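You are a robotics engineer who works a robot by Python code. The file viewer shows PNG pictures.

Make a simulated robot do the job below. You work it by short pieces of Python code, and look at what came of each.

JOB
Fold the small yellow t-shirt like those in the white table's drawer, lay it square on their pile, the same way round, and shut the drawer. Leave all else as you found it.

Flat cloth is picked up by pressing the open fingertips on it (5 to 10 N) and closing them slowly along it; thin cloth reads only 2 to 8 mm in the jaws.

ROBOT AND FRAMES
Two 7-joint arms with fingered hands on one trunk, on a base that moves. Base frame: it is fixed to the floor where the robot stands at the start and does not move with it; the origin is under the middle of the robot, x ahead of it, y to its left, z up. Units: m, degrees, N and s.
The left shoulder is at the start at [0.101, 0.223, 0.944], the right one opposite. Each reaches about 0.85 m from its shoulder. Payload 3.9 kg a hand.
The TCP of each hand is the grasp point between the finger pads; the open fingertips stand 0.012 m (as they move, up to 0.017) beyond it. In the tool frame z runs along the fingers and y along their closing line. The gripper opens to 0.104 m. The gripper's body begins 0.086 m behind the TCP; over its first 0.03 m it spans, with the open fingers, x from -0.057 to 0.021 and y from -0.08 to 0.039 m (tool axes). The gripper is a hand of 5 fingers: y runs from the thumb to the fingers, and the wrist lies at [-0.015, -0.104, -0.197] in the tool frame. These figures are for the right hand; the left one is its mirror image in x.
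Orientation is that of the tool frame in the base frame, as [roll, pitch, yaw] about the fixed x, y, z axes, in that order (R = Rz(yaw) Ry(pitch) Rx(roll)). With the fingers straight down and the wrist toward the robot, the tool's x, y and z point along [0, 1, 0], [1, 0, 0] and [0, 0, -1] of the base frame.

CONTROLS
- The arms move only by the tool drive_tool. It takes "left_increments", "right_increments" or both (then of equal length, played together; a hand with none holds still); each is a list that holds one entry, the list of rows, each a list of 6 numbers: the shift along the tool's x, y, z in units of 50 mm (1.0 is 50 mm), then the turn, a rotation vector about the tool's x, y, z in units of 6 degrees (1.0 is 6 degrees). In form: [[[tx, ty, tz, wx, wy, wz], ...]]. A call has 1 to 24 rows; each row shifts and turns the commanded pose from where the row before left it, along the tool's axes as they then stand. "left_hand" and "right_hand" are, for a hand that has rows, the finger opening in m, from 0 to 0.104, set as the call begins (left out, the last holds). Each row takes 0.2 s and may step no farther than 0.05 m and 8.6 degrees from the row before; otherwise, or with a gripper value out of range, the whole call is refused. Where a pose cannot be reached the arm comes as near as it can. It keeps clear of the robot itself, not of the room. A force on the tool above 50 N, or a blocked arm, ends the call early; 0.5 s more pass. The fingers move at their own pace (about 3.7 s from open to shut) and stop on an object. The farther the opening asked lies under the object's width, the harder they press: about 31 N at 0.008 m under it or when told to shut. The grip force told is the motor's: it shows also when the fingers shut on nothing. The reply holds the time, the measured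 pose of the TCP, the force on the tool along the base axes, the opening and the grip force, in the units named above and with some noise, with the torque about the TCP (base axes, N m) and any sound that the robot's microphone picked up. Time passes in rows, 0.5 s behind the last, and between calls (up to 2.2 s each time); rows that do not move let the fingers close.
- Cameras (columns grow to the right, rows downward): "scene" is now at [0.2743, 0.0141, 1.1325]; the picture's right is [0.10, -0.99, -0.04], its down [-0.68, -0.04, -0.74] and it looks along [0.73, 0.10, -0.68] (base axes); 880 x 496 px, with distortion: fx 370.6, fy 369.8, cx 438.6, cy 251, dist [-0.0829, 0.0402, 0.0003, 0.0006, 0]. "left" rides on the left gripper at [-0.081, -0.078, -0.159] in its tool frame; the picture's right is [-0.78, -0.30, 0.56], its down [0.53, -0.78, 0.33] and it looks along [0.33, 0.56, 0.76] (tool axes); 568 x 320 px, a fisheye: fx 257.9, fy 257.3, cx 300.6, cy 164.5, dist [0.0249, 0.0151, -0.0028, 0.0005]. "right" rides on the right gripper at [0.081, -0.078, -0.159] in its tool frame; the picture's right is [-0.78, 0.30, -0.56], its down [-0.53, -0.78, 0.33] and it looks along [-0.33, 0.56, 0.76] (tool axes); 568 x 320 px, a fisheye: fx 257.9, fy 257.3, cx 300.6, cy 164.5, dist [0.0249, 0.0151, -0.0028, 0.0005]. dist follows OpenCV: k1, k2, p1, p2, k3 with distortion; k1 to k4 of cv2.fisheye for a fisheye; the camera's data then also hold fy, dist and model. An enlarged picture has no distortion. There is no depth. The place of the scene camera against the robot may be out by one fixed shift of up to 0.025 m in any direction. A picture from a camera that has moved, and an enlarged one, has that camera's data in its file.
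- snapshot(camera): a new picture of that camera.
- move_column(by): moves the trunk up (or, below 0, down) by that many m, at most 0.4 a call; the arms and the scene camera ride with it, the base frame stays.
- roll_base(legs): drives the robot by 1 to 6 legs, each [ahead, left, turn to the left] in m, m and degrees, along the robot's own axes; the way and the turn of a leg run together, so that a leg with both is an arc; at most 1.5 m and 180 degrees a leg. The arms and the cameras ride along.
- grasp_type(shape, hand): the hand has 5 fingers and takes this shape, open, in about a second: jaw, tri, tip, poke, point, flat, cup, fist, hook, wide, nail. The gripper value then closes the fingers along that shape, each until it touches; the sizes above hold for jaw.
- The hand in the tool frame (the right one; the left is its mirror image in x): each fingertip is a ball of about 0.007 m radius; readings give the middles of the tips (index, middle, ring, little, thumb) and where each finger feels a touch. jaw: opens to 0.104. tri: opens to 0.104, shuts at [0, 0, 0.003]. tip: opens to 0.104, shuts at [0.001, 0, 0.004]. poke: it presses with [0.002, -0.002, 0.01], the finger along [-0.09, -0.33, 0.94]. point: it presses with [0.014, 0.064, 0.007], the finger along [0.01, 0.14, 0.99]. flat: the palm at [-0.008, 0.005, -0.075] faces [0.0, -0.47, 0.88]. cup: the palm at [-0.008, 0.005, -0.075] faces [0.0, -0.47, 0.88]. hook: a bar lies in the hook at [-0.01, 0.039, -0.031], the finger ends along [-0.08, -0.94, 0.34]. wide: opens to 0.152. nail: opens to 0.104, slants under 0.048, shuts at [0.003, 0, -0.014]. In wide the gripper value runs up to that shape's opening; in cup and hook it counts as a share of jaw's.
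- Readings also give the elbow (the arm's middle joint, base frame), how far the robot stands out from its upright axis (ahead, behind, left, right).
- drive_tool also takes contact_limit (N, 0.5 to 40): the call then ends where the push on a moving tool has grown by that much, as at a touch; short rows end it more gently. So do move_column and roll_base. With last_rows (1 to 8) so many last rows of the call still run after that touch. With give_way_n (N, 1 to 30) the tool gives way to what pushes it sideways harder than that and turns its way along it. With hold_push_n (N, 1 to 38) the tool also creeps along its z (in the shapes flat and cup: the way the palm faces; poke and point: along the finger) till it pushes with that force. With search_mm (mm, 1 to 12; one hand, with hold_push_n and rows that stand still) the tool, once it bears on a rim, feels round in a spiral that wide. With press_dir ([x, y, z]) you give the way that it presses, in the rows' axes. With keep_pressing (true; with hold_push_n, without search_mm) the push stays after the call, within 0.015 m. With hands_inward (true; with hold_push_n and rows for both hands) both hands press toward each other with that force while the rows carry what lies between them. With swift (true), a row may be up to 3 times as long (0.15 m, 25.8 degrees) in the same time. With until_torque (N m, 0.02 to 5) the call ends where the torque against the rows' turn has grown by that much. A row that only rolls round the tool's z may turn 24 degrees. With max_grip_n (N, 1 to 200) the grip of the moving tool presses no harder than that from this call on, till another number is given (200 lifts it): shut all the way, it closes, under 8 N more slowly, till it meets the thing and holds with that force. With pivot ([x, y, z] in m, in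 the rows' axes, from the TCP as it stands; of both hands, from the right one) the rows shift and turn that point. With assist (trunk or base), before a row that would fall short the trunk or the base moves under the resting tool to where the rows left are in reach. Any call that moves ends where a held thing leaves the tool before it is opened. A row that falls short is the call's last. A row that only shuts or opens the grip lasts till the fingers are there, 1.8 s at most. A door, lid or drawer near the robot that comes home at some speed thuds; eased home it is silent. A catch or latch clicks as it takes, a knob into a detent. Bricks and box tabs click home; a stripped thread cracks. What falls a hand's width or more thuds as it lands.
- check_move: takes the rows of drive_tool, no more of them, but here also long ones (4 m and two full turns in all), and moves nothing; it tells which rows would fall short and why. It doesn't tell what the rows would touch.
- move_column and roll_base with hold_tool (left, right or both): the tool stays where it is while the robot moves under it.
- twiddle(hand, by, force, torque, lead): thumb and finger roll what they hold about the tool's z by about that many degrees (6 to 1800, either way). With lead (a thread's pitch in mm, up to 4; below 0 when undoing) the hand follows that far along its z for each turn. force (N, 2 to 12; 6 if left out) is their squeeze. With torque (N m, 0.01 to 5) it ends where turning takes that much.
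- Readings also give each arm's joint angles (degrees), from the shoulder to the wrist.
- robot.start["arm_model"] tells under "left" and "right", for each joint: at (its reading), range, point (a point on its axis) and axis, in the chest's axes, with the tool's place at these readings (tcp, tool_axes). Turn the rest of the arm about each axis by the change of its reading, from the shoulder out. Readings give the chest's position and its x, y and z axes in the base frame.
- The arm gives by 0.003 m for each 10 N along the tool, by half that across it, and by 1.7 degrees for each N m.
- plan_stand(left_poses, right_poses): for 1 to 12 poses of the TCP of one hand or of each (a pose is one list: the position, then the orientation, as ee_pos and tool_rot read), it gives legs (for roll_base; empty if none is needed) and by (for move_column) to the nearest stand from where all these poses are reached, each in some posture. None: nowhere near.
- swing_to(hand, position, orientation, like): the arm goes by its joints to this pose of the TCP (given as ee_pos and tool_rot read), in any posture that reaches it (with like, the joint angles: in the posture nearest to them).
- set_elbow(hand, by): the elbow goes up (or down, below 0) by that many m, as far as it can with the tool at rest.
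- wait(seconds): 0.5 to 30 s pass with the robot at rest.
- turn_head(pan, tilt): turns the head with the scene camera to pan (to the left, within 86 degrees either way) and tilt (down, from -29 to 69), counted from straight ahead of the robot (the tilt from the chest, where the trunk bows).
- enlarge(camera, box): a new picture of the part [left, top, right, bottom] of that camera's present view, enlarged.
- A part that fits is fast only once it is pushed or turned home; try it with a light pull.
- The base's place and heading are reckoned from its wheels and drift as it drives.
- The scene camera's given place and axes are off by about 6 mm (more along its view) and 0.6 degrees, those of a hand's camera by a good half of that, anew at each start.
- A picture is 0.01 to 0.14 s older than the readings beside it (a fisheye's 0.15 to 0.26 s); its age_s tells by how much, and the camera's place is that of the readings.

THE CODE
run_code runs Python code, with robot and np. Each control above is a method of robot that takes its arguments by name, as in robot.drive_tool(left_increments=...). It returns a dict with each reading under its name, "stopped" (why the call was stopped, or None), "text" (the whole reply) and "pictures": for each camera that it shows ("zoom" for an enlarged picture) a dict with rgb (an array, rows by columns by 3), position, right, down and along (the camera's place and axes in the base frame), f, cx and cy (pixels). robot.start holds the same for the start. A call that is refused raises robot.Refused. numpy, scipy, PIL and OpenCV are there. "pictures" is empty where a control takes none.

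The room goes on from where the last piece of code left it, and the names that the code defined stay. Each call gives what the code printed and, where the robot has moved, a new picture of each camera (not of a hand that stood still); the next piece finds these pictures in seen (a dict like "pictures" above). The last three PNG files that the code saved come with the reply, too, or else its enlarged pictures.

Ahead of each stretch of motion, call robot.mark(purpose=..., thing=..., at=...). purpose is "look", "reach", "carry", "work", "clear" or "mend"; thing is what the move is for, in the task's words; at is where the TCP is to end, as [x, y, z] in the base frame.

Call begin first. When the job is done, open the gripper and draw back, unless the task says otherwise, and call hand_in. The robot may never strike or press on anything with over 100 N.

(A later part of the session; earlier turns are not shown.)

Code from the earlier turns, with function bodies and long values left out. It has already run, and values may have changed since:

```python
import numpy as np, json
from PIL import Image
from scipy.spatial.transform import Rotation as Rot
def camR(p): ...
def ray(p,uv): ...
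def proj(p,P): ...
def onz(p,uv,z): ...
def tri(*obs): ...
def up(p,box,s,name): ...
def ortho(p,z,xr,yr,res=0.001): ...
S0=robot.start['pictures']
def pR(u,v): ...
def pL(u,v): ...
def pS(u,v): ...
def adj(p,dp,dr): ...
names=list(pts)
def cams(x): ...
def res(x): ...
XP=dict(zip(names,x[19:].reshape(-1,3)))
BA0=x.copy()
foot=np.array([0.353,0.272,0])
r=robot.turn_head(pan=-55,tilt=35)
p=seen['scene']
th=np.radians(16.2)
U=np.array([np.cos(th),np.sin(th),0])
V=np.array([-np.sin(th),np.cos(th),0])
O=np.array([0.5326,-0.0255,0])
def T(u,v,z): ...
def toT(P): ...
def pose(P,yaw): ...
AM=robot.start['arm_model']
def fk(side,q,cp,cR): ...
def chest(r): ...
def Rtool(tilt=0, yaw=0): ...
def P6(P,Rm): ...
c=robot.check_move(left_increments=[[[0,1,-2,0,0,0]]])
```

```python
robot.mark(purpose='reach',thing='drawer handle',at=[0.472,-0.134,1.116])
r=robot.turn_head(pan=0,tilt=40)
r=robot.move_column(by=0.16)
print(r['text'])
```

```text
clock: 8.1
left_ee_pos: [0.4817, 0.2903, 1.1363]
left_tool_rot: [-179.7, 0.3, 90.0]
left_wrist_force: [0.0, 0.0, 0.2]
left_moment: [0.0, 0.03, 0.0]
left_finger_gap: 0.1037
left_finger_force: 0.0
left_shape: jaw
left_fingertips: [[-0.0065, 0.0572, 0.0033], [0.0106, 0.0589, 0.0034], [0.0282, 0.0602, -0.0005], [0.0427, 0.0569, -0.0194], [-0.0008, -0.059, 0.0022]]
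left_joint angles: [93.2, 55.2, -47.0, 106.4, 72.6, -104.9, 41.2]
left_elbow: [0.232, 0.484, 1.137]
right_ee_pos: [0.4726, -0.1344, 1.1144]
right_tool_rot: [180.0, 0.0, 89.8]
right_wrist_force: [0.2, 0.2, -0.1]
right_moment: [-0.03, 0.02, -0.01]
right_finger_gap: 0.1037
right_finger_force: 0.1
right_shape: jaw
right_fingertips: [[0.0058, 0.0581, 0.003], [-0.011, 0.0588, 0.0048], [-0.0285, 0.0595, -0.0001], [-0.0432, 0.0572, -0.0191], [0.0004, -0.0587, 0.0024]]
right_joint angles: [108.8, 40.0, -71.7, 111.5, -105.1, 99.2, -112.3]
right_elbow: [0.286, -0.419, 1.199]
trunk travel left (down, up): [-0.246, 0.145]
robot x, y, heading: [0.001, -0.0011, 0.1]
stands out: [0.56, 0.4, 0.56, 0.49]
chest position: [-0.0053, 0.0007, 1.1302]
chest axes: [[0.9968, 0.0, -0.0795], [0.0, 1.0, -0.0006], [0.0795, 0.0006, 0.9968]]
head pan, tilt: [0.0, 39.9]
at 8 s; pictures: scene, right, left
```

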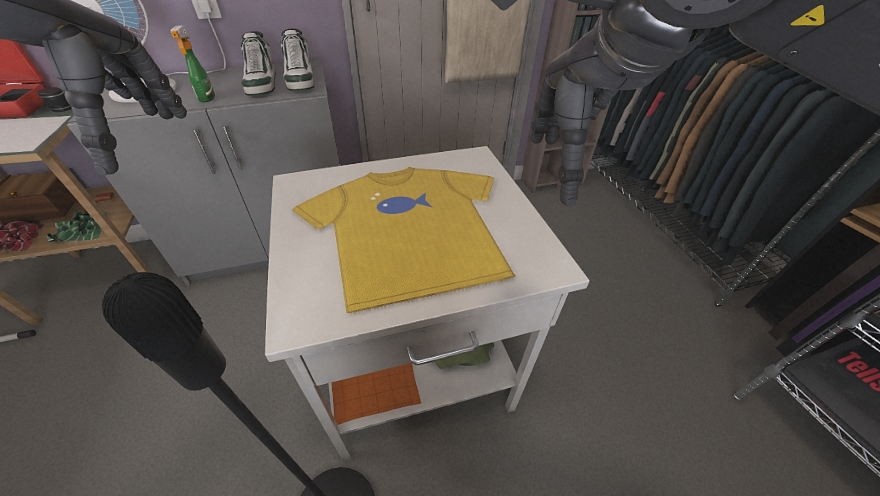

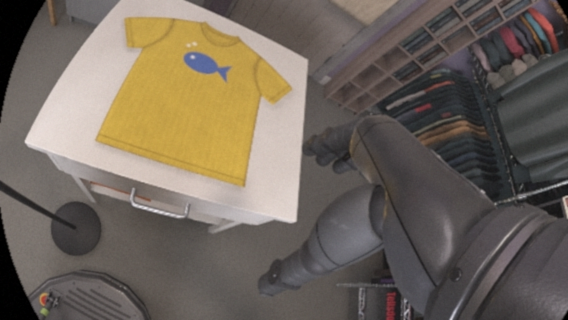

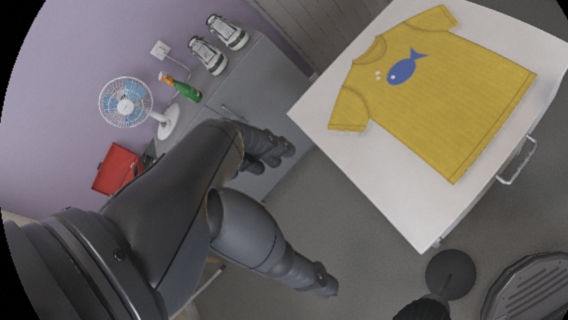

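```python
from scipy.spatial.transform import Slerp
from scipy.interpolate import PchipInterpolator
S1=dict(seen); last=r
def cur(side,rr=None):
    rr=rr or last
    return np.array(rr[side+'_ee_pos']),Rot.from_euler('xyz',rr[side+'_tool_rot'],degrees=True).as_matrix()
def path(p0,R0,wps,n=None,step=0.035,ang=6.5,ease=True):
    Ps=np.array([p0]+[w[0] for w in wps]); Rs=Rot.from_matrix(np.array([R0]+[w[1] for w in wps]))
    seg=[max(np.linalg.norm(Ps[i+1]-Ps[i])/step,np.degrees((Rs[i].inv()*Rs[i+1]).magnitude())/ang,1e-3) for i in range(len(wps))]
    s=np.r_[0,np.cumsum(seg)]
    if n is None: n=int(np.ceil(s[-1]*(1.1 if ease else 1)))
    t=np.linspace(0,1,n+1)
    if ease: t=t-0.25*np.sin(2*np.pi*t)/(2*np.pi)
    t=np.clip(t*s[-1],0,s[-1])
    PP=PchipInterpolator(s,Ps)(t) if len(wps)>1 else Ps[0]+np.outer(t/s[-1],Ps[1]-Ps[0])
    RR=Slerp(s,Rs)(t).as_matrix()
    return list(zip(PP,RR))
def rows_of(ps):
    out=[]
    for (p,Ra),(q,Rb) in zip(ps[:-1],ps[1:]):
        out.append([*map(float,Ra.T@(q-p)/0.05),*map(float,np.degrees(Rot.from_matrix(Ra.T@Rb).as_rotvec())/6)])
    return out
def brief(rr,sides=('left','right')):
    print('t',rr.get('clock'),'stopped',rr['stopped'],'base',rr.get('robot x, y, heading'),'chest',rr.get('chest position'))
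    for sd in sides:
        print(' ',sd,'T',toT(rr[sd+'_ee_pos']),'rot',rr[sd+'_tool_rot'],'F',rr[sd+'_wrist_force'],'gap',rr[sd+'_finger_gap'],'gf',rr[sd+'_finger_force'],'elbowT',toT(rr[sd+'_elbow']),'q',rr[sd+'_joint angles'])
    known=('clock','left_ee','left_tool','left_wrist','left_moment','left_finger','left_shape','left_joint','left_elbow','right_ee','right_tool','right_wrist','right_moment','right_finger','right_shape','right_joint','right_elbow','trunk travel','robot x','stands out','chest','head pan')
    for ln in rr['text'].split('\n'):
        if not ln.startswith(known): print('  |',ln)
def plan(L=None,R=None,n=None,**kw):
    ps={}
    for sd,w in (('left',L),('right',R)):
        if w: ps[sd]=path(*cur(sd),w,n=n,**kw)
    if len(ps)==2 and n is None:
        n=max(len(v) for v in ps.values())-1
        ps={sd:path(*cur(sd),w,n=n,**kw) for sd,w in (('left',L),('right',R))}
    return {sd+'_increments':[rows_of(v)] for sd,v in ps.items()}
def drive(inc,**kw):
    global last
    last=robot.drive_tool(**inc,**kw); brief(last,[k.split('_')[0] for k in inc]); return last
inc=plan(R=[(T(-0.12,-0.03,0.88),Rtool(28,-8)),(T(-0.095,0.012,0.715),Rtool(55))])
print(len(inc['right_increments'][0]),robot.check_move(**inc)['text'])
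```

```text
14 right hand would fall short: row 8, 9, 10, 11, 12, 13, 14 (row 8: joint 3, 5 at its end (1 is at the shoulder); short by 0.023 m and 3.0 degrees; another posture of the arm reaches the last pose; with assist the robot looks for a place from which the rows are in reach)
right fingertips at the last pose, as now bent (base frame): [[0.469, -0.023, 0.764], [0.475, -0.039, 0.764], [0.476, -0.056, 0.766], [0.465, -0.076, 0.775], [0.405, -0.048, 0.668]]
at 8 s; pictures: scene
```

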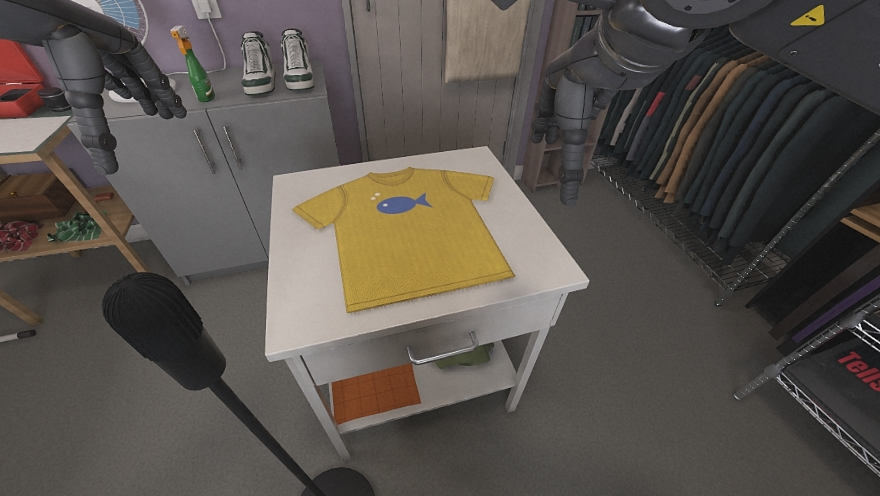

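```python
def jac(side,q,cp,cR):
    m=AM[side]; Rm=np.eye(3); t=np.zeros(3); P=[];A=[]
    for i in range(7):
        p_=np.array(m['point'][i]); a=np.array(m['axis'][i]); a=a/np.linalg.norm(a)
        P.append(cp+cR@(Rm@p_+t)); A.append(cR@Rm@a)
        K=np.array([[0,-a[2],a[1]],[a[2],0,-a[0]],[-a[1],a[0],0]]); d=np.radians(q[i]-m['at'][i])
        Ri=np.eye(3)+np.sin(d)*K+(1-np.cos(d))*K@K
        t=t+Rm@(p_-Ri@p_); Rm=Rm@Ri
    tcp=cp+cR@(Rm@np.array(m['tcp'])+t); Rt=cR@Rm@np.array(m['tool_axes']).T
    P=np.array(P);A=np.array(A)
    return tcp,Rt,P,np.vstack([np.cross(A,tcp-P).T,A.T])
def ik(side,q0,p,Rm,cp,cR,it=60):
    q=np.array(q0,float); rg=np.array(AM[side]['range'])
    for _ in range(it):
        a,b,P,J=jac(side,q,cp,cR)
        e=np.r_[p-a,0.3*Rot.from_matrix(Rm@b.T).as_rotvec()]; J=J.copy(); J[3:]*=0.3
        if np.linalg.norm(e)<2e-4: break
        dq=np.degrees(J.T@np.linalg.solve(J@J.T+1e-4*np.eye(6),e))
        dq*=min(1,20/np.abs(dq).max()); q=np.clip(q+dq,rg[:,0],rg[:,1])
    return q,np.linalg.norm(e),P
def margin(side,q):
    rg=np.array(AM[side]['range']); return np.minimum(q-rg[:,0],rg[:,1]-q).min()
def allik(side,p,Rm,cp,cR,n=60,seed=0):
    rg=np.array(AM[side]['range']); g=np.random.default_rng(seed); out=[]
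    for _ in range(n):
        q,e,P=ik(side,g.uniform(rg[:,0],rg[:,1]),p,Rm,cp,cR)
        if e<1e-3: out.append((q,P))
    return out
cp,cR=chest(last)
for nm,p_,Rm in [('h55',T(-0.031,0.01,0.674),Rtool(55)),('h40',T(-0.031,0.01,0.674),Rtool(40)),('h55 out',T(-0.3,0.01,0.674),Rtool(55)),('vert',T(0.05,-0.1,0.77),Rtool(0))]:
    print(nm)
    so=allik('right',p_,Rm,cp,cR,40)
    for q,P in sorted(so,key=lambda s:(np.sign(s[0][5]),s[0][2])): print('  ',q.round(0),round(margin('right',q)),P[3].round(2))
```

```text
h55
   [  58.   16. -128.   79.  -50.  -82.  138.] 19 [ 0.28 -0.3   0.93]
   [  42.   23. -100.   79.  -69.  -66.  128.] 44 [ 0.22 -0.33  0.88]
   [ 28.  23. -77.  79. -83. -52. 124.] 46 [ 0.16 -0.33  0.84]
   [ 22.  21. -67.  79. -90. -46. 124.] 44 [ 0.13 -0.32  0.83]
   [   9.   13.  -45.   79. -112.  -31.  128.] 36 [ 0.07 -0.28  0.81]
   [   6.    9.  -38.   79. -123.  -26.  134.] 32 [ 0.06 -0.26  0.8 ]
   [  -2.   -9.  -11.   79.  158.  -18. -169.] 3 [ 0.01 -0.17  0.8 ]
   [  -3.  -22.    6.   79.  118.  -28. -143.] 1 [ 0.01 -0.1   0.82]
   [  -3.  -23.    7.   79.  116.  -29. -142.] 0 [ 0.01 -0.1   0.82]
   [  -3.  -23.    7.   79.  116.  -29. -142.] 0 [ 0.01 -0.1   0.82]
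   [ 31.  23. -82.  79. 100.  55. -55.] 46 [ 0.17 -0.33  0.85]
   [ 19.  20. -63.  79.  87.  43. -56.] 43 [ 0.12 -0.32  0.83]
   [ -3. -23.   7.  79. -64.  29.  38.] 0 [ 0.01 -0.1   0.82]
h40
   [  65.   20. -125.   89.  -35.  -71.  129.] 22 [ 0.3  -0.32  0.96]
   [  54.   25. -109.   89.  -43.  -64.  119.] 38 [ 0.26 -0.34  0.93]
   [ 28.  25. -72.  89. -55. -44.  98.] 48 [ 0.16 -0.35  0.85]
   [ 25.  24. -66.  89. -56. -41.  95.] 47 [ 0.15 -0.34  0.84]
   [ -3. -16.  -5.  89.  42. -12. -61.] 7 [ 0.01 -0.13  0.81]
   [ -3. -17.  -5.  89.  44. -13. -63.] 6 [ 0.01 -0.13  0.81]
   [ 29.  26. -73.  89. 126.  45. -81.] 38 [ 0.17 -0.35  0.85]
   [   4.    6.  -30.   89.  128.   16. -122.] 29 [ 0.04 -0.24  0.8 ]
   [  -1.   -5.  -18.   89.  163.    9. -169.] 1 [ 0.02 -0.19  0.8 ]
   [  -3.  -17.   -5.   89. -136.   13.  116.] 6 [ 0.01 -0.13  0.81]
   [  -3.  -17.   -4.   89. -135.   13.  116.] 6 [ 0.01 -0.13  0.81]
   [  -4.  -23.    2.   89. -126.   18.  100.] 0 [ 0.01 -0.1   0.83]
h55 out
   [  33.   34. -129.  102.  -81. -102.  121.] 13 [ 0.15 -0.39  0.87]
   [   4.   42.  -89.  102. -100.  -77.  122.] 38 [ 0.03 -0.43  0.87]
   [ -29.   29.  -42.  102. -132.  -48.  137.] 32 [-0.12 -0.37  0.88]
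   [ -44.  -13.    3.  102.  138.  -45. -154.] 10 [-0.19 -0.15  0.9 ]
   [ -43.  -23.   13.  102.  124.  -53. -144.] 0 [-0.18 -0.1   0.91]
   [ -43.  -23.   13.  102.  124.  -53. -144.] 0 [-0.18 -0.1   0.91]
   [ 155.  147.  131.  102. -126.  -52.  133.] 0 [-0.1  -0.39  0.87]
   [  26.   38. -119.  102.   94.   95.  -59.] 20 [ 0.12 -0.41  0.87]
   [-11.  40. -69. 102.  69.  64. -55.] 42 [-0.03 -0.42  0.87]
   [-25.  33. -50. 102.  55.  52. -47.] 41 [-0.09 -0.39  0.87]
   [-44.  -9.  -1. 102. -35.  42.  21.] 14 [-0.2  -0.17  0.9 ]
   [-43. -21.  11. 102. -54.  52.  35.] 2 [-0.18 -0.11  0.91]
   [-43. -23.  13. 102. -56.  53.  36.] 0 [-0.18 -0.1   0.91]
   [-43. -23.  13. 102. -56.  53.  36.] 0 [-0.18 -0.1   0.91]
   [158. 145. 127. 102.  58.  55. -49.] 2 [-0.08 -0.4   0.87]
vert
   [ 107.   13. -147.   79.   60.  -19.   84.] 0 [ 0.35 -0.29  1.18]
   [ 107.   13. -147.   79.   60.  -19.   84.] 0 [ 0.35 -0.29  1.18]
   [ 72.  30. -83.  79.  47. -53.  44.] 53 [ 0.31 -0.37  1.02]
   [ 60.  26. -64.  79.  39. -61.  33.] 49 [ 0.29 -0.35  0.96]
   [ 38.  -9.  -1.  79.   0. -77. -12.] 14 [ 0.23 -0.17  0.87]
   [ 107.   13. -147.   79. -120.   19.  -96.] 0 [ 0.35 -0.29  1.18]
   [  98.   23. -128.   79. -121.   31. -112.] 19 [ 0.34 -0.34  1.14]
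   [  81.   29.  -99.   79. -128.   46. -128.] 36 [ 0.32 -0.37  1.06]
   [  61.   27.  -66.   79. -140.   60. -145.] 24 [ 0.29 -0.35  0.97]
   [  42.    9.  -25.   79. -162.   73. -172.] 0 [ 0.24 -0.26  0.88]
   [  42.    9.  -25.   79. -162.   73. -172.] 0 [ 0.24 -0.26  0.88]
at 8 s; pictures: none, as the robot has not moved
```

```python
def handpts(side,tcp,Rt):
    sx=1 if side=='right' else -1
    L=[[sx*x,y,z] for x in (-0.058,0.024) for y in (-0.068,0.074) for z in (0.011,-0.06)]+[[sx*0.081,-0.078,-0.159]]
    return tcp+np.array(L)@Rt.T
q0=np.array(last['right_joint angles'])
tgt=(T(-0.125,0.012,0.74),Rtool(50))
for seed in ([42,23,-100,79,-69,-66,128],[28,23,-77,79,-83,-52,124]):
    q1,e,P=ik('right',seed,*tgt,cp,cR); print(q1.round(),e)
    for t in np.linspace(0,1,11):
        a,b,P=fk('right',q0+(q1-q0)*t,cp,cR); H=np.array([toT(h) for h in handpts('right',a,b)])
        dist=np.min([np.hypot(max(0,-h[0]),max(0,h[2]-0.76)) for h in H])
        print(round(t,1),toT(a),'table dist',round(dist,3),'wrist',P[5].round(2))
```

```text
[  40.   37. -101.  110.  -62.  -73.  109.] 3.076919063665344e-05
0.0 [-0.0904 -0.0878  1.1159] table dist 0.345 wrist [ 0.37 -0.15  1.31]
0.1 [-0.0682 -0.0159  1.0668] table dist 0.261 wrist [ 0.39 -0.14  1.26]
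0.2 [-0.058   0.0475  1.0369] table dist 0.201 wrist [ 0.41 -0.14  1.2 ]
0.3 [-0.0509  0.0929  1.0206] table dist 0.177 wrist [ 0.41 -0.14  1.14]
0.4 [-0.0419  0.116   1.0073] table dist 0.172 wrist [ 0.41 -0.13  1.08]
0.5 [-0.0319  0.1188  0.9862] table dist 0.146 wrist [ 0.4  -0.13  1.02]
0.6 [-0.026   0.1073  0.9516] table dist 0.141 wrist [ 0.37 -0.13  0.96]
0.7 [-0.0298  0.0879  0.9041] table dist 0.119 wrist [ 0.34 -0.13  0.91]
0.8 [-0.0469  0.065   0.8488] table dist 0.06 wrist [ 0.3  -0.12  0.86]
0.9 [-0.0786  0.04    0.7922] table dist 0.082 wrist [ 0.26 -0.12  0.82]
1.0 [-0.125  0.012  0.74 ] table dist 0.075 wrist [ 0.2  -0.12  0.79]
[ 19.  36. -75. 110. -70. -56. 101.] 5.459311879969319e-05
0.0 [-0.0904 -0.0878  1.1159] table dist 0.345 wrist [ 0.37 -0.15  1.31]
0.1 [-0.0688 -0.0185  1.0664] table dist 0.261 wrist [ 0.39 -0.15  1.26]
0.2 [-0.0584  0.0427  1.0364] table dist 0.201 wrist [ 0.41 -0.14  1.2 ]
0.3 [-0.051   0.0866  1.0204] table dist 0.176 wrist [ 0.41 -0.14  1.14]
0.4 [-0.0421  0.109   1.0079] table dist 0.173 wrist [ 0.41 -0.14  1.08]
0.5 [-0.0324  0.1117  0.9884] table dist 0.146 wrist [ 0.4  -0.14  1.02]
0.6 [-0.0267  0.1001  0.9558] table dist 0.144 wrist [ 0.37 -0.13  0.96]
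0.7 [-0.0302  0.081   0.9099] table dist 0.127 wrist [ 0.34 -0.13  0.91]
0.8 [-0.0468  0.0591  0.8549] table dist 0.062 wrist [ 0.3  -0.13  0.86]
0.9 [-0.0782  0.0362  0.7965] table dist 0.086 wrist [ 0.26 -0.13  0.82]
1.0 [-0.125  0.012  0.74 ] table dist 0.075 wrist [ 0.2  -0.12  0.79]
at 8 s; pictures: none, as the robot has not moved
```

```python
tgt=(T(-0.13,0.012,0.745),Rtool(52))
q1,e,P=ik('right',[32,36,-90,110,-65,-65,105],*tgt,cp,cR); print(q1,e)
robot.mark(purpose='reach',thing='drawer handle',at=T(-0.028,0.012,0.674).tolist())
p6=P6(*tgt)
last=robot.swing_to(hand='right',position=p6[:3],orientation=p6[3:],like=q1.tolist()); brief(last)
```

```text
[ 30.5363  37.8821 -90.4824 110.3693 -68.8815 -66.9842 106.8629] 1.8420037953680248e-06
t 13.4 stopped None base [0.001, -0.0011, 0.1] chest [-0.0071, 0.0009, 1.1311]
  left T [0.0376 0.3182 1.138 ] rot [-179.8, 0.3, 90.1] F [0.1, -0.3, 0.0] gap 0.1037 gf 0.0 elbowT [-0.1475  0.5734  1.138 ] q [93.2, 55.2, -47.1, 106.5, 72.7, -104.8, 41.2]
  right T [-0.1299  0.0123  0.7454] rot [128.0, -0.1, 106.2] F [2.2, -1.2, -1.2] gap 0.1037 gf 0.1 elbowT [-0.4866 -0.2569  0.879 ] q [26.9, 37.8, -86.2, 110.3, -70.4, -64.2, 105.8]
at 13 s; pictures: scene, right
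```

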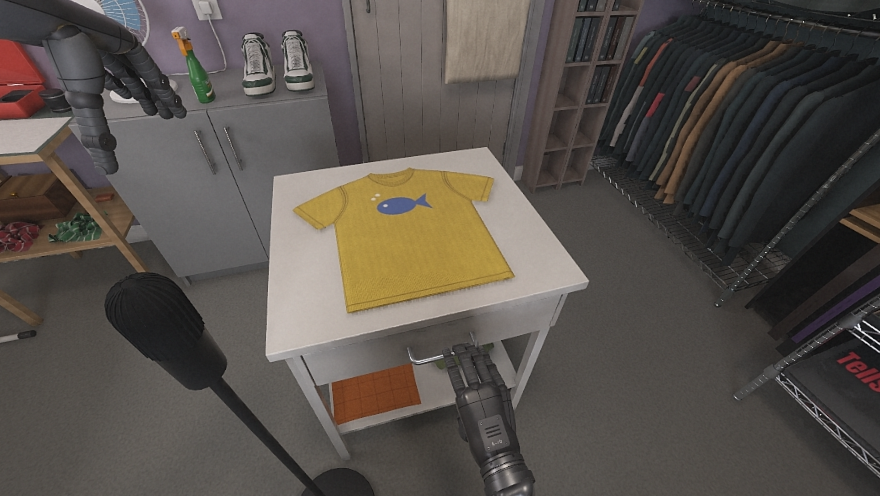

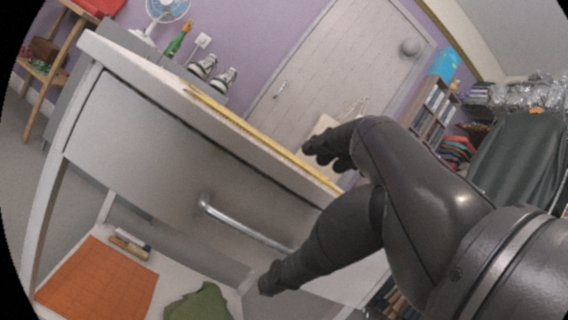

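```python
from PIL import ImageDraw
def overlay(p,lines,box,s,name,pts_=None):
    im=Image.fromarray(p['rgb']).crop(box); im=im.resize((im.width*s,im.height*s),Image.BICUBIC); d=ImageDraw.Draw(im)
    for ln in lines:
        ln=np.array(ln); Q=np.vstack([np.linspace(a,b,12) for a,b in zip(ln[:-1],ln[1:])])
        uv=(proj(p,Q)-np.array(box[:2])+.5)*s-.5
        d.line([tuple(q) for q in uv],fill=(255,0,0),width=1)
    for P in (pts_ if pts_ is not None else []):
        u,v=((proj(p,P)-np.array(box[:2])+.5)*s-.5)[0]; d.ellipse([u-3,v-3,u+3,v+3],outline=(0,255,0))
    im.save(name)
H=[T(0.002,0.065,0.675),T(-0.033,0.065,0.675),T(-0.033,-0.063,0.675),T(0.002,-0.063,0.675)]
TB=[T(0,0.309,0.76),T(0,-0.309,0.76),T(0.56,-0.309,0.76),T(0.56,0.309,0.76),T(0,0.309,0.76)]
overlay(seen['right'],[H,TB[:2]],(50,10,400,300),4,'a.png')
overlay(S1['left'],[H,TB],(270,0,568,280),4,'b.png')
overlay(S1['right'],[H,TB],(10,0,330,260),4,'c.png')
R2=seen['right']
```

```text
at 13 s; pictures: a.png, b.png, c.png
```

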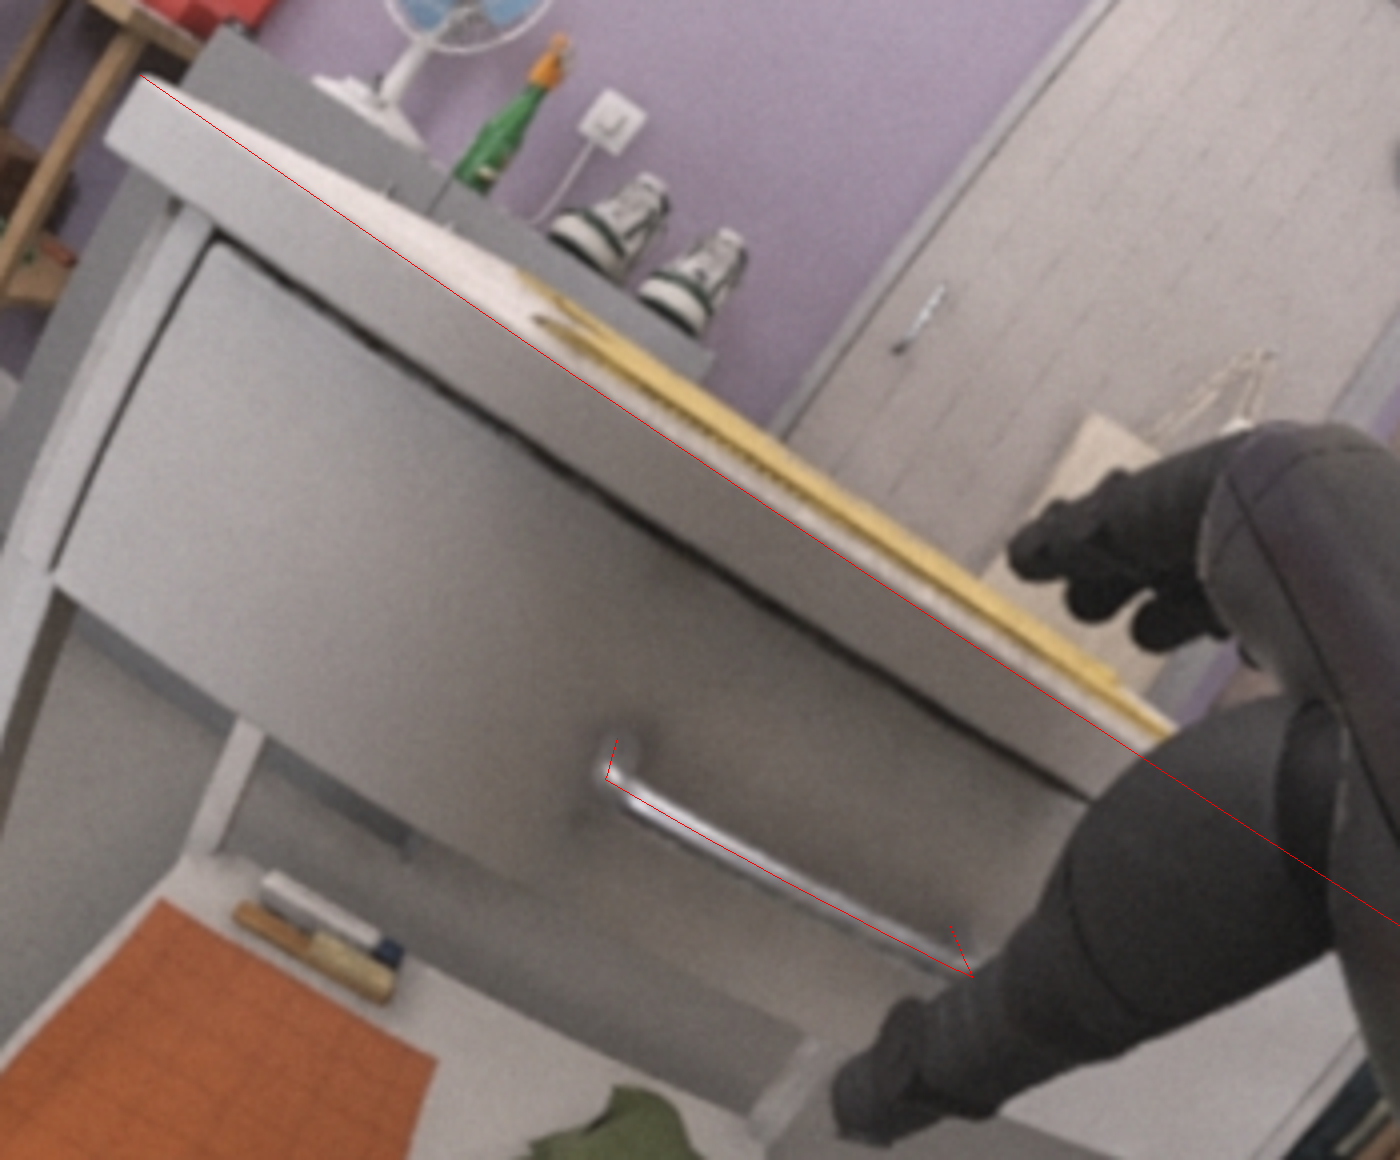

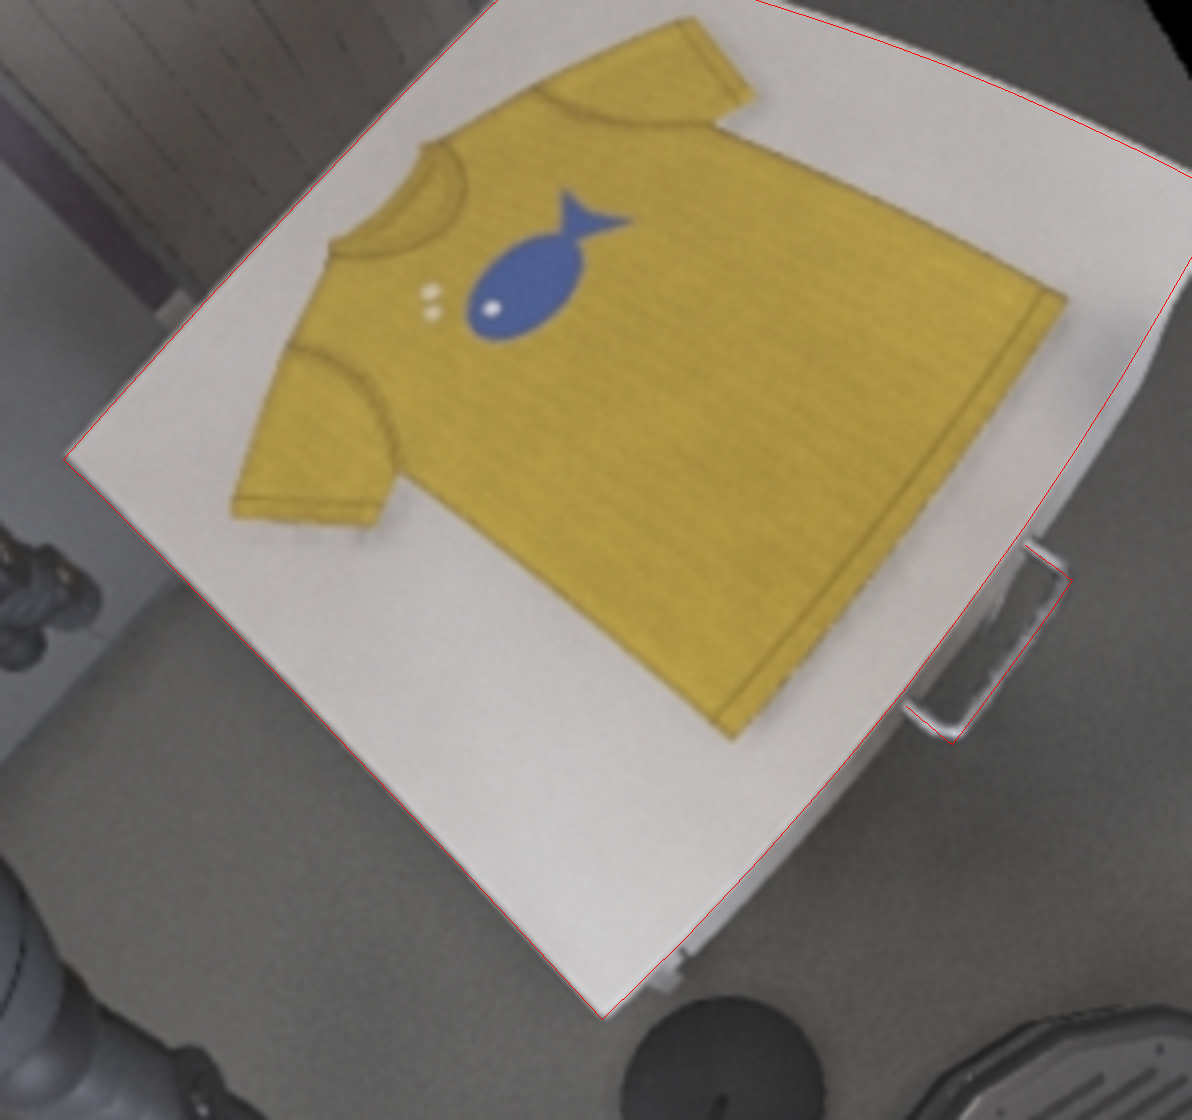

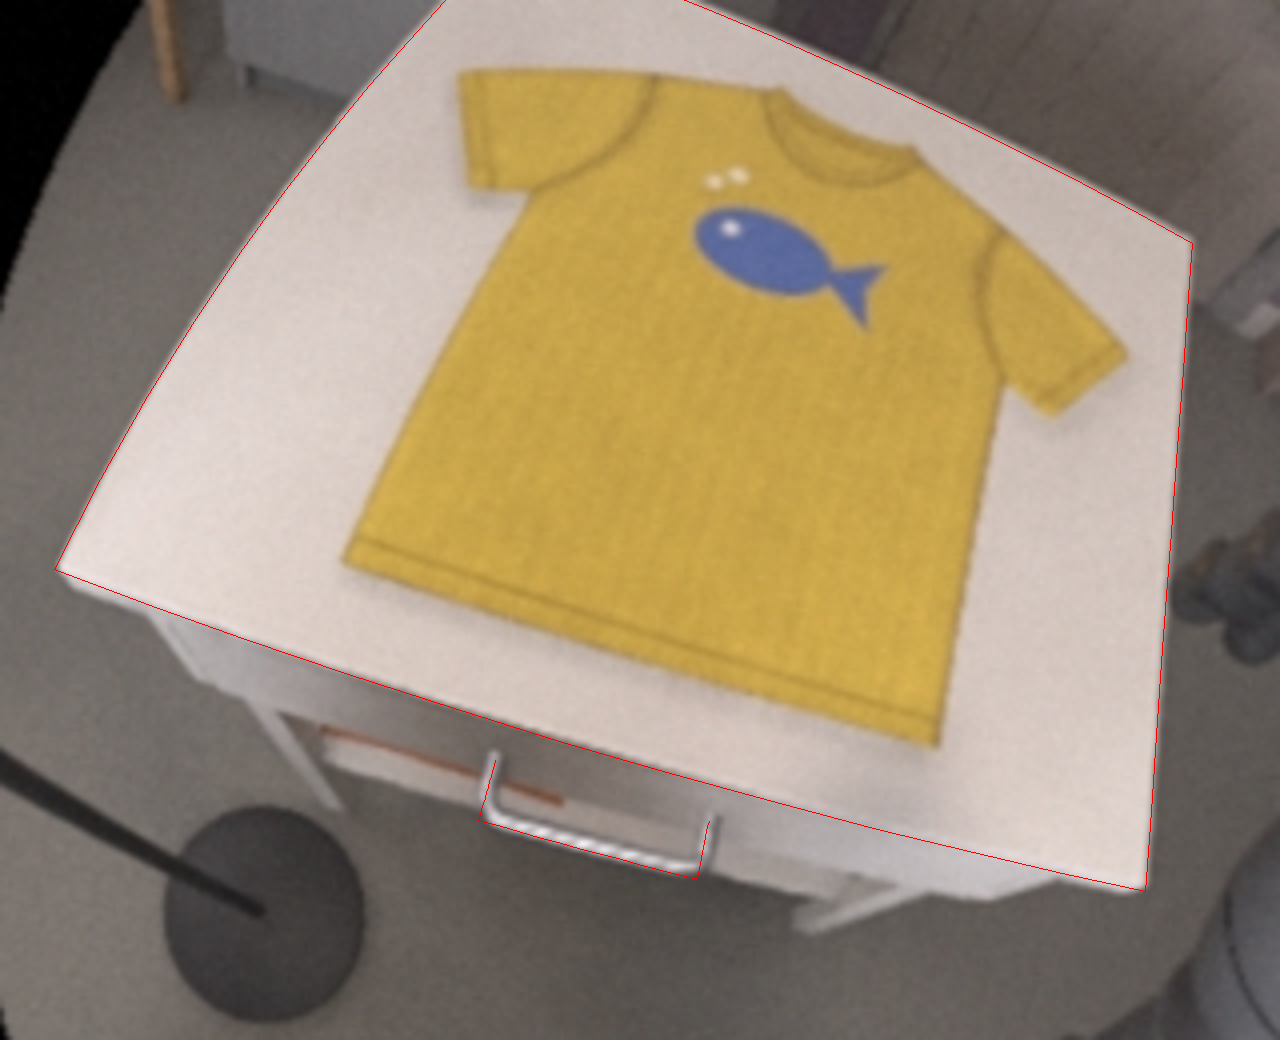

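```python
Rh=Rtool(60); hz=Rh[:,2]; HB=T(-0.030,0.010,0.675)
inc=plan(R=[(HB-0.04*hz,Rh)],n=12)
print(robot.check_move(**inc)['text'])
drive(inc,right_hand=0.03)
drive(plan(R=[(HB+0.005*hz,Rh)],n=5),contact_limit=8)
```

```text
every row is in reach
right fingertips at the last pose, as now bent (base frame): [[0.496, -0.02, 0.743], [0.502, -0.036, 0.744], [0.504, -0.053, 0.746], [0.491, -0.072, 0.753], [0.441, -0.042, 0.642]]
t 16.4 stopped None base [0.001, -0.0011, 0.1] chest [-0.0069, 0.0011, 1.1311]
  right T [-0.0645  0.0097  0.6948] rot [120.1, 0.0, 106.3] F [2.6, -1.1, -1.3] gap 0.0304 gf 0.0 elbowT [-0.4478 -0.213   0.857 ] q [29.7, 27.1, -86.0, 84.5, -83.9, -62.8, 125.6]
  | right joints allow a turn about the tool's z of: [140.0, -310.0]
t 18.6 stopped None base [0.001, -0.0011, 0.1] chest [-0.0065, 0.0013, 1.1308]
  right T [-0.0252  0.0104  0.6722] rot [120.1, 0.0, 106.3] F [2.6, -1.3, -1.4] gap 0.0304 gf 0.2 elbowT [-0.4184 -0.1872  0.854 ] q [33.0, 21.1, -86.9, 72.2, -84.6, -61.2, 132.3]
  | right joints allow a turn about the tool's z of: [130.0, -130.0]
at 19 s; pictures: scene, right
```

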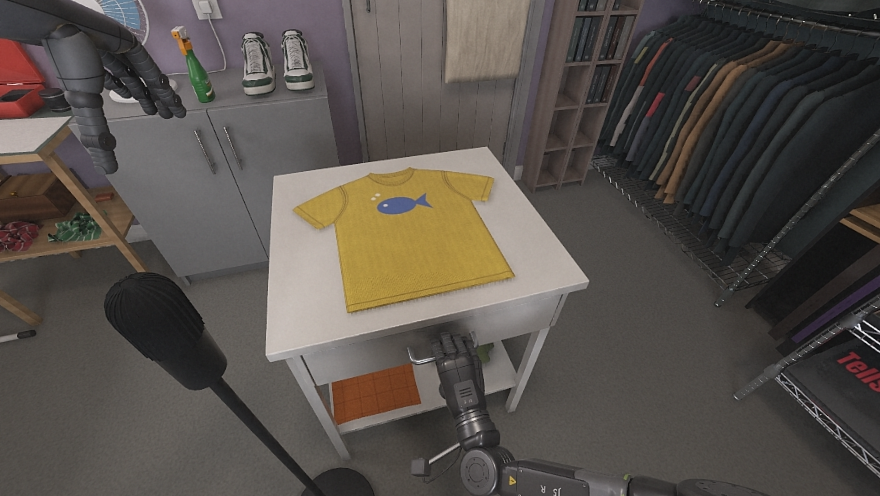

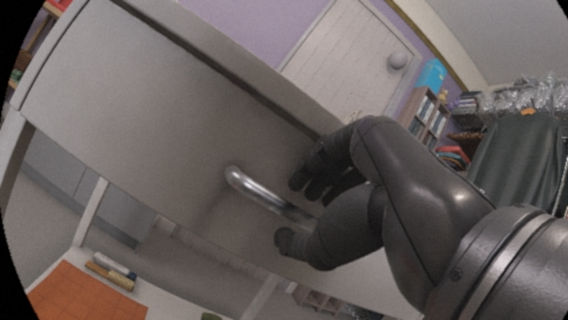

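```python
Z6=[0.]*6
drive({'right_increments':[[Z6]]},right_hand=0.0)
p0,R0=cur('right')
inc=plan(R=[(p0-0.32*U,R0)],n=16,ease=False)
print(robot.check_move(**inc)['text'])
```

```text
t 20.7 stopped None base [0.0011, -0.0011, 0.1] chest [-0.0052, 0.0016, 1.1307]
  right T [-0.0237  0.0098  0.6697] rot [120.2, 0.6, 106.3] F [7.6, 0.1, -1.0] gap 0.0007 gf 30.9 elbowT [-0.4172 -0.1865  0.854 ] q [33.1, 20.9, -87.0, 71.7, -84.7, -61.2, 132.1]
  | left_mean force: [0.06, -0.06, 0.14]
  | right_mean force: [3.75, -0.96, -1.29]
  | right_touch: [[0.0068, 0.001, -0.0044], [-0.0098, -0.0013, -0.0029], [-0.0278, 0.0011, -0.0024], [-0.0431, 0.0006, -0.0106], [0.0006, -0.0096, -0.0056]]
  | right joints allow a turn about the tool's z of: [130.0, -130.0]
every row is in reach
right fingertips at the last pose, as now bent (base frame): [[0.199, -0.105, 0.67], [0.202, -0.121, 0.671], [0.207, -0.139, 0.674], [0.202, -0.156, 0.679], [0.193, -0.112, 0.66]]
at 21 s; pictures: scene, right
```

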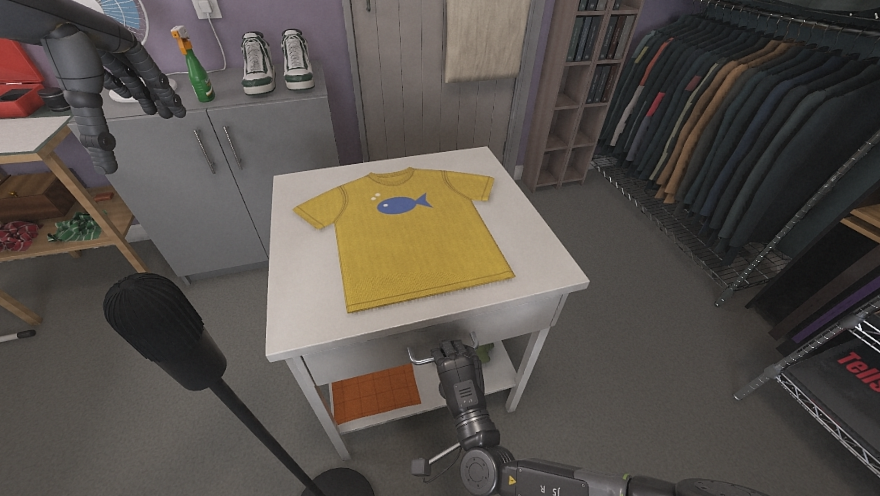

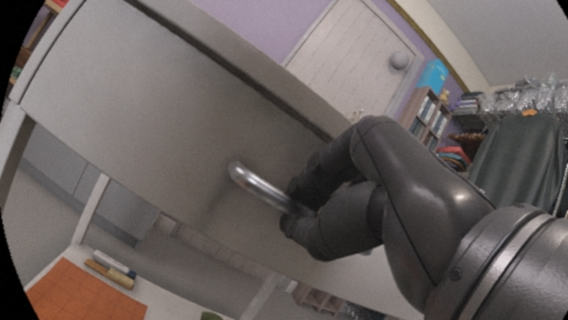

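```python
robot.mark(purpose='work',thing='drawer',at=(p0-0.27*U).tolist())
inc=plan(R=[(p0-0.27*U,R0)],n=20)
drive(inc,give_way_n=8)
print(last['right_fingertips'])
```

```text
t 25.1 stopped None base [0.001, -0.0011, 0.1] chest [-0.0056, 0.0015, 1.1308]
  right T [-0.2874  0.01    0.6692] rot [119.7, 1.2, 106.4] F [18.7, 5.8, -0.9] gap 0.0 gf 30.9 elbowT [-0.5709 -0.2387  0.862 ] q [8.7, 39.0, -94.1, 95.4, -102.3, -82.4, 124.6]
  | right_touch: [[0.0073, 0.0024, -0.0045], [-0.0103, -0.0001, -0.0006], [-0.0281, 0.0006, -0.0017], [-0.0426, 0.0023, -0.0095], [0.0005, -0.0076, -0.0046]]
  | right joints allow a turn about the tool's z of: [80.0, -90.0]
[[0.0068, 0.0029, 0.0042], [-0.0098, 0.0027, 0.0029], [-0.0275, 0.0056, 0.0007], [-0.0435, 0.0049, -0.011], [0.0007, -0.0104, 0.0023]]
at 25 s; pictures: scene, right
```

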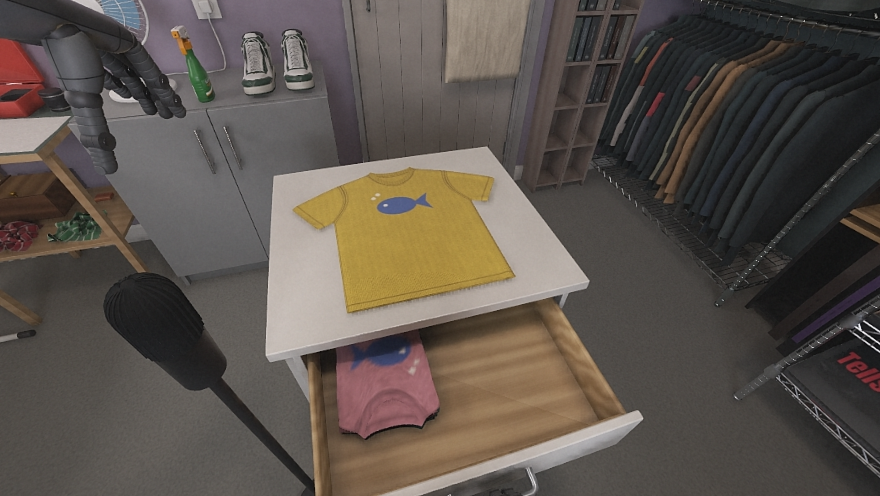

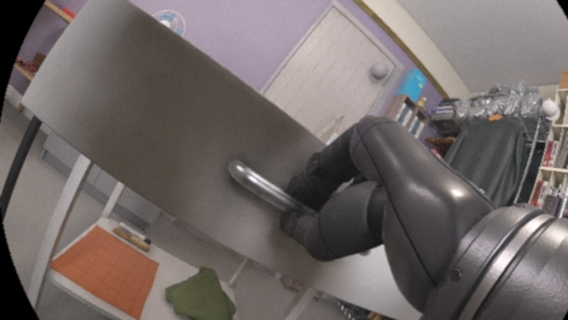

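```python
S2=dict(seen)
z=robot.enlarge(camera='scene',box=[290,310,490,460]); ZP=z['pictures']['zoom']
print({a:b for a,b in ZP.items() if a!='rgb'})
z=robot.enlarge(camera='scene',box=[320,390,450,450]); ZP2=z['pictures']['zoom']
sl=robot.snapshot(camera='left'); L2=sl['pictures']['left']
up(L2,(330,60,568,320),4,'a.png')
Image.fromarray(ZP['rgb']).save('b.png');Image.fromarray(ZP2['rgb']).save('c.png')
```

```text
{'position': array([0.1386, 0.0018, 1.3217]), 'right': array([ 0.    , -1.    ,  0.0013]), 'down': array([-0.7003, -0.0009, -0.7138]), 'along': array([ 0.7138, -0.001 , -0.7003]), 'f': 1174.0, 'cx': 600.0, 'cy': -188.0, 'age_s': 0.021}
at 25 s; pictures: a.png, b.png, c.png
```

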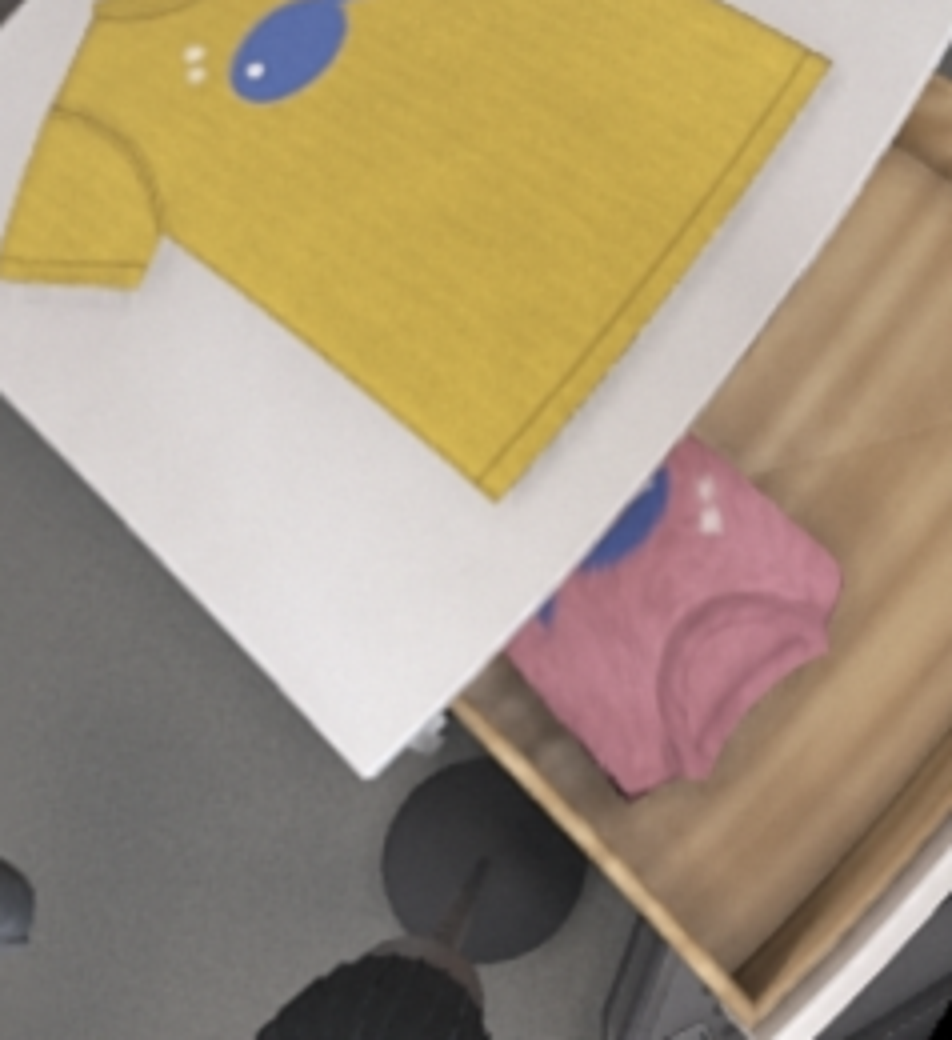

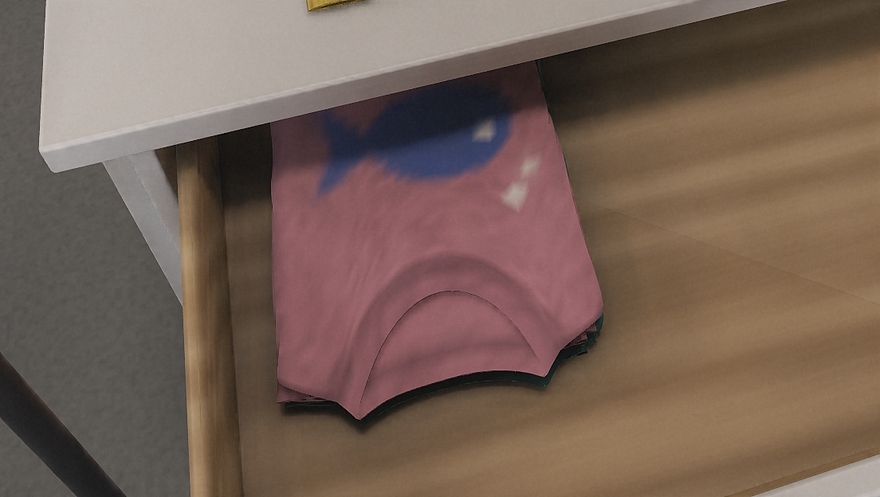

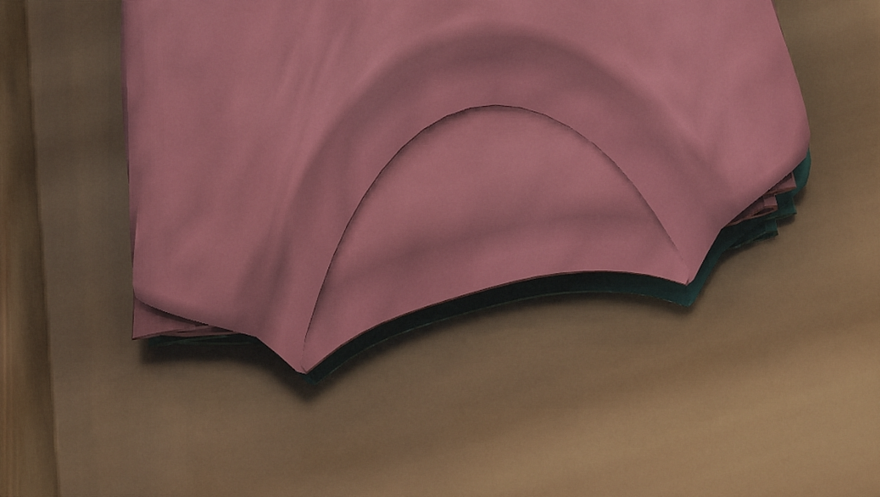

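```python
def pL2(u,v): return (L2,((u+.5)/4-.5+330,(v+.5)/4-.5+60))
def fixS(p):
    # carry the start correction over (fixed shift, rotation in camera axes)
    dr=camR(p).T@(camR(S0['scene'])@BA0[3:6]); return adj(p,BA0[:3],dr)
ZPc=fixS(ZP)
for nm,a,b in [('collarL',(360,419),(706,778)),('collarR',(544,375),(828,650)),('cornerL',(277,381),(628,794)),('cornerR',(603,308),(842,580)),('eye',(485,131),(647,486)),('bub',(516,196),(710,521)),('tail',(318,197),(546,627))]:
    X,e=tri((ZPc,a),pL2(*b)); print(nm,toT(X),e)
for nm,a,b in [('hemL',(306,11),(497,502))]:
    X,e=tri((ZPc,a),pL2(*b)); print(nm,toT(X),e)
zz=robot.enlarge(camera='left',box=[400,160,568,320])['pictures']['zoom']
zz=robot.enlarge(camera='right',box=[0,160,200,320])['pictures']['zoom']
```

```text
collarL [-0.1336  0.1773  0.6484] [0.0008 0.0008]
collarR [-0.1398  0.0782  0.6527] [0.0015 0.0015]
cornerL [-0.1059  0.2159  0.6577] [0.0011 0.0011]
cornerR [-0.1192  0.0418  0.6617] [0.0019 0.0019]
eye [0.0045 0.0793 0.6655] [0.0004 0.0004]
bub [-0.0377  0.0694  0.6576] [0.0014 0.0014]
tail [-0.0044  0.1818  0.6549] [0.0025 0.0025]
hemL [0.0468 0.1663 0.7675] [0.0019 0.0019]
at 25 s; pictures: 042_zoom.png, 043_zoom.png
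```

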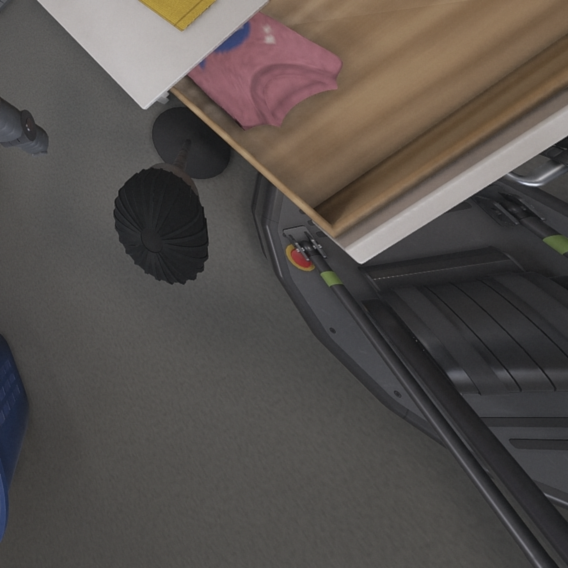

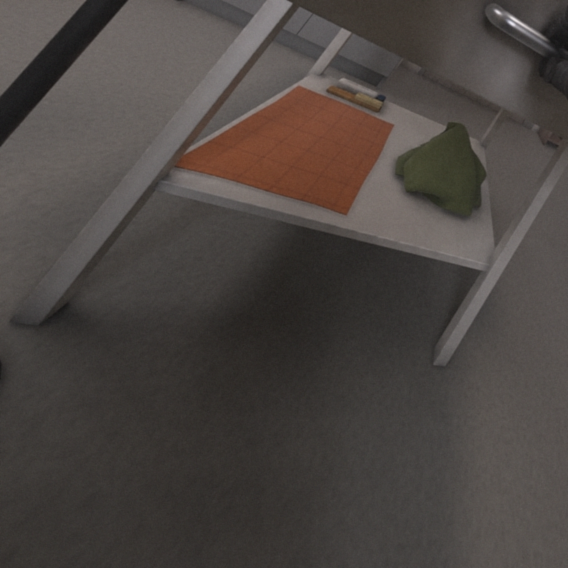

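```python
p1,R1=cur('right')
inc=plan(R=[(p1-0.14*U,R1)],n=14,ease=False)
print(robot.check_move(**inc)['text'])
Image.fromarray(robot.enlarge(camera='left',box=[380,200,568,320])['pictures']['zoom']['rgb']).save('a.png')
Image.fromarray(robot.enlarge(camera='left',box=[250,120,568,320])['pictures']['zoom']['rgb']).save('b.png')
```

```text
every row is in reach
right fingertips at the last pose, as now bent (base frame): [[0.113, -0.129, 0.672], [0.117, -0.146, 0.672], [0.122, -0.163, 0.675], [0.116, -0.181, 0.681], [0.107, -0.138, 0.66]]
at 25 s; pictures: scene, a.png, b.png
```

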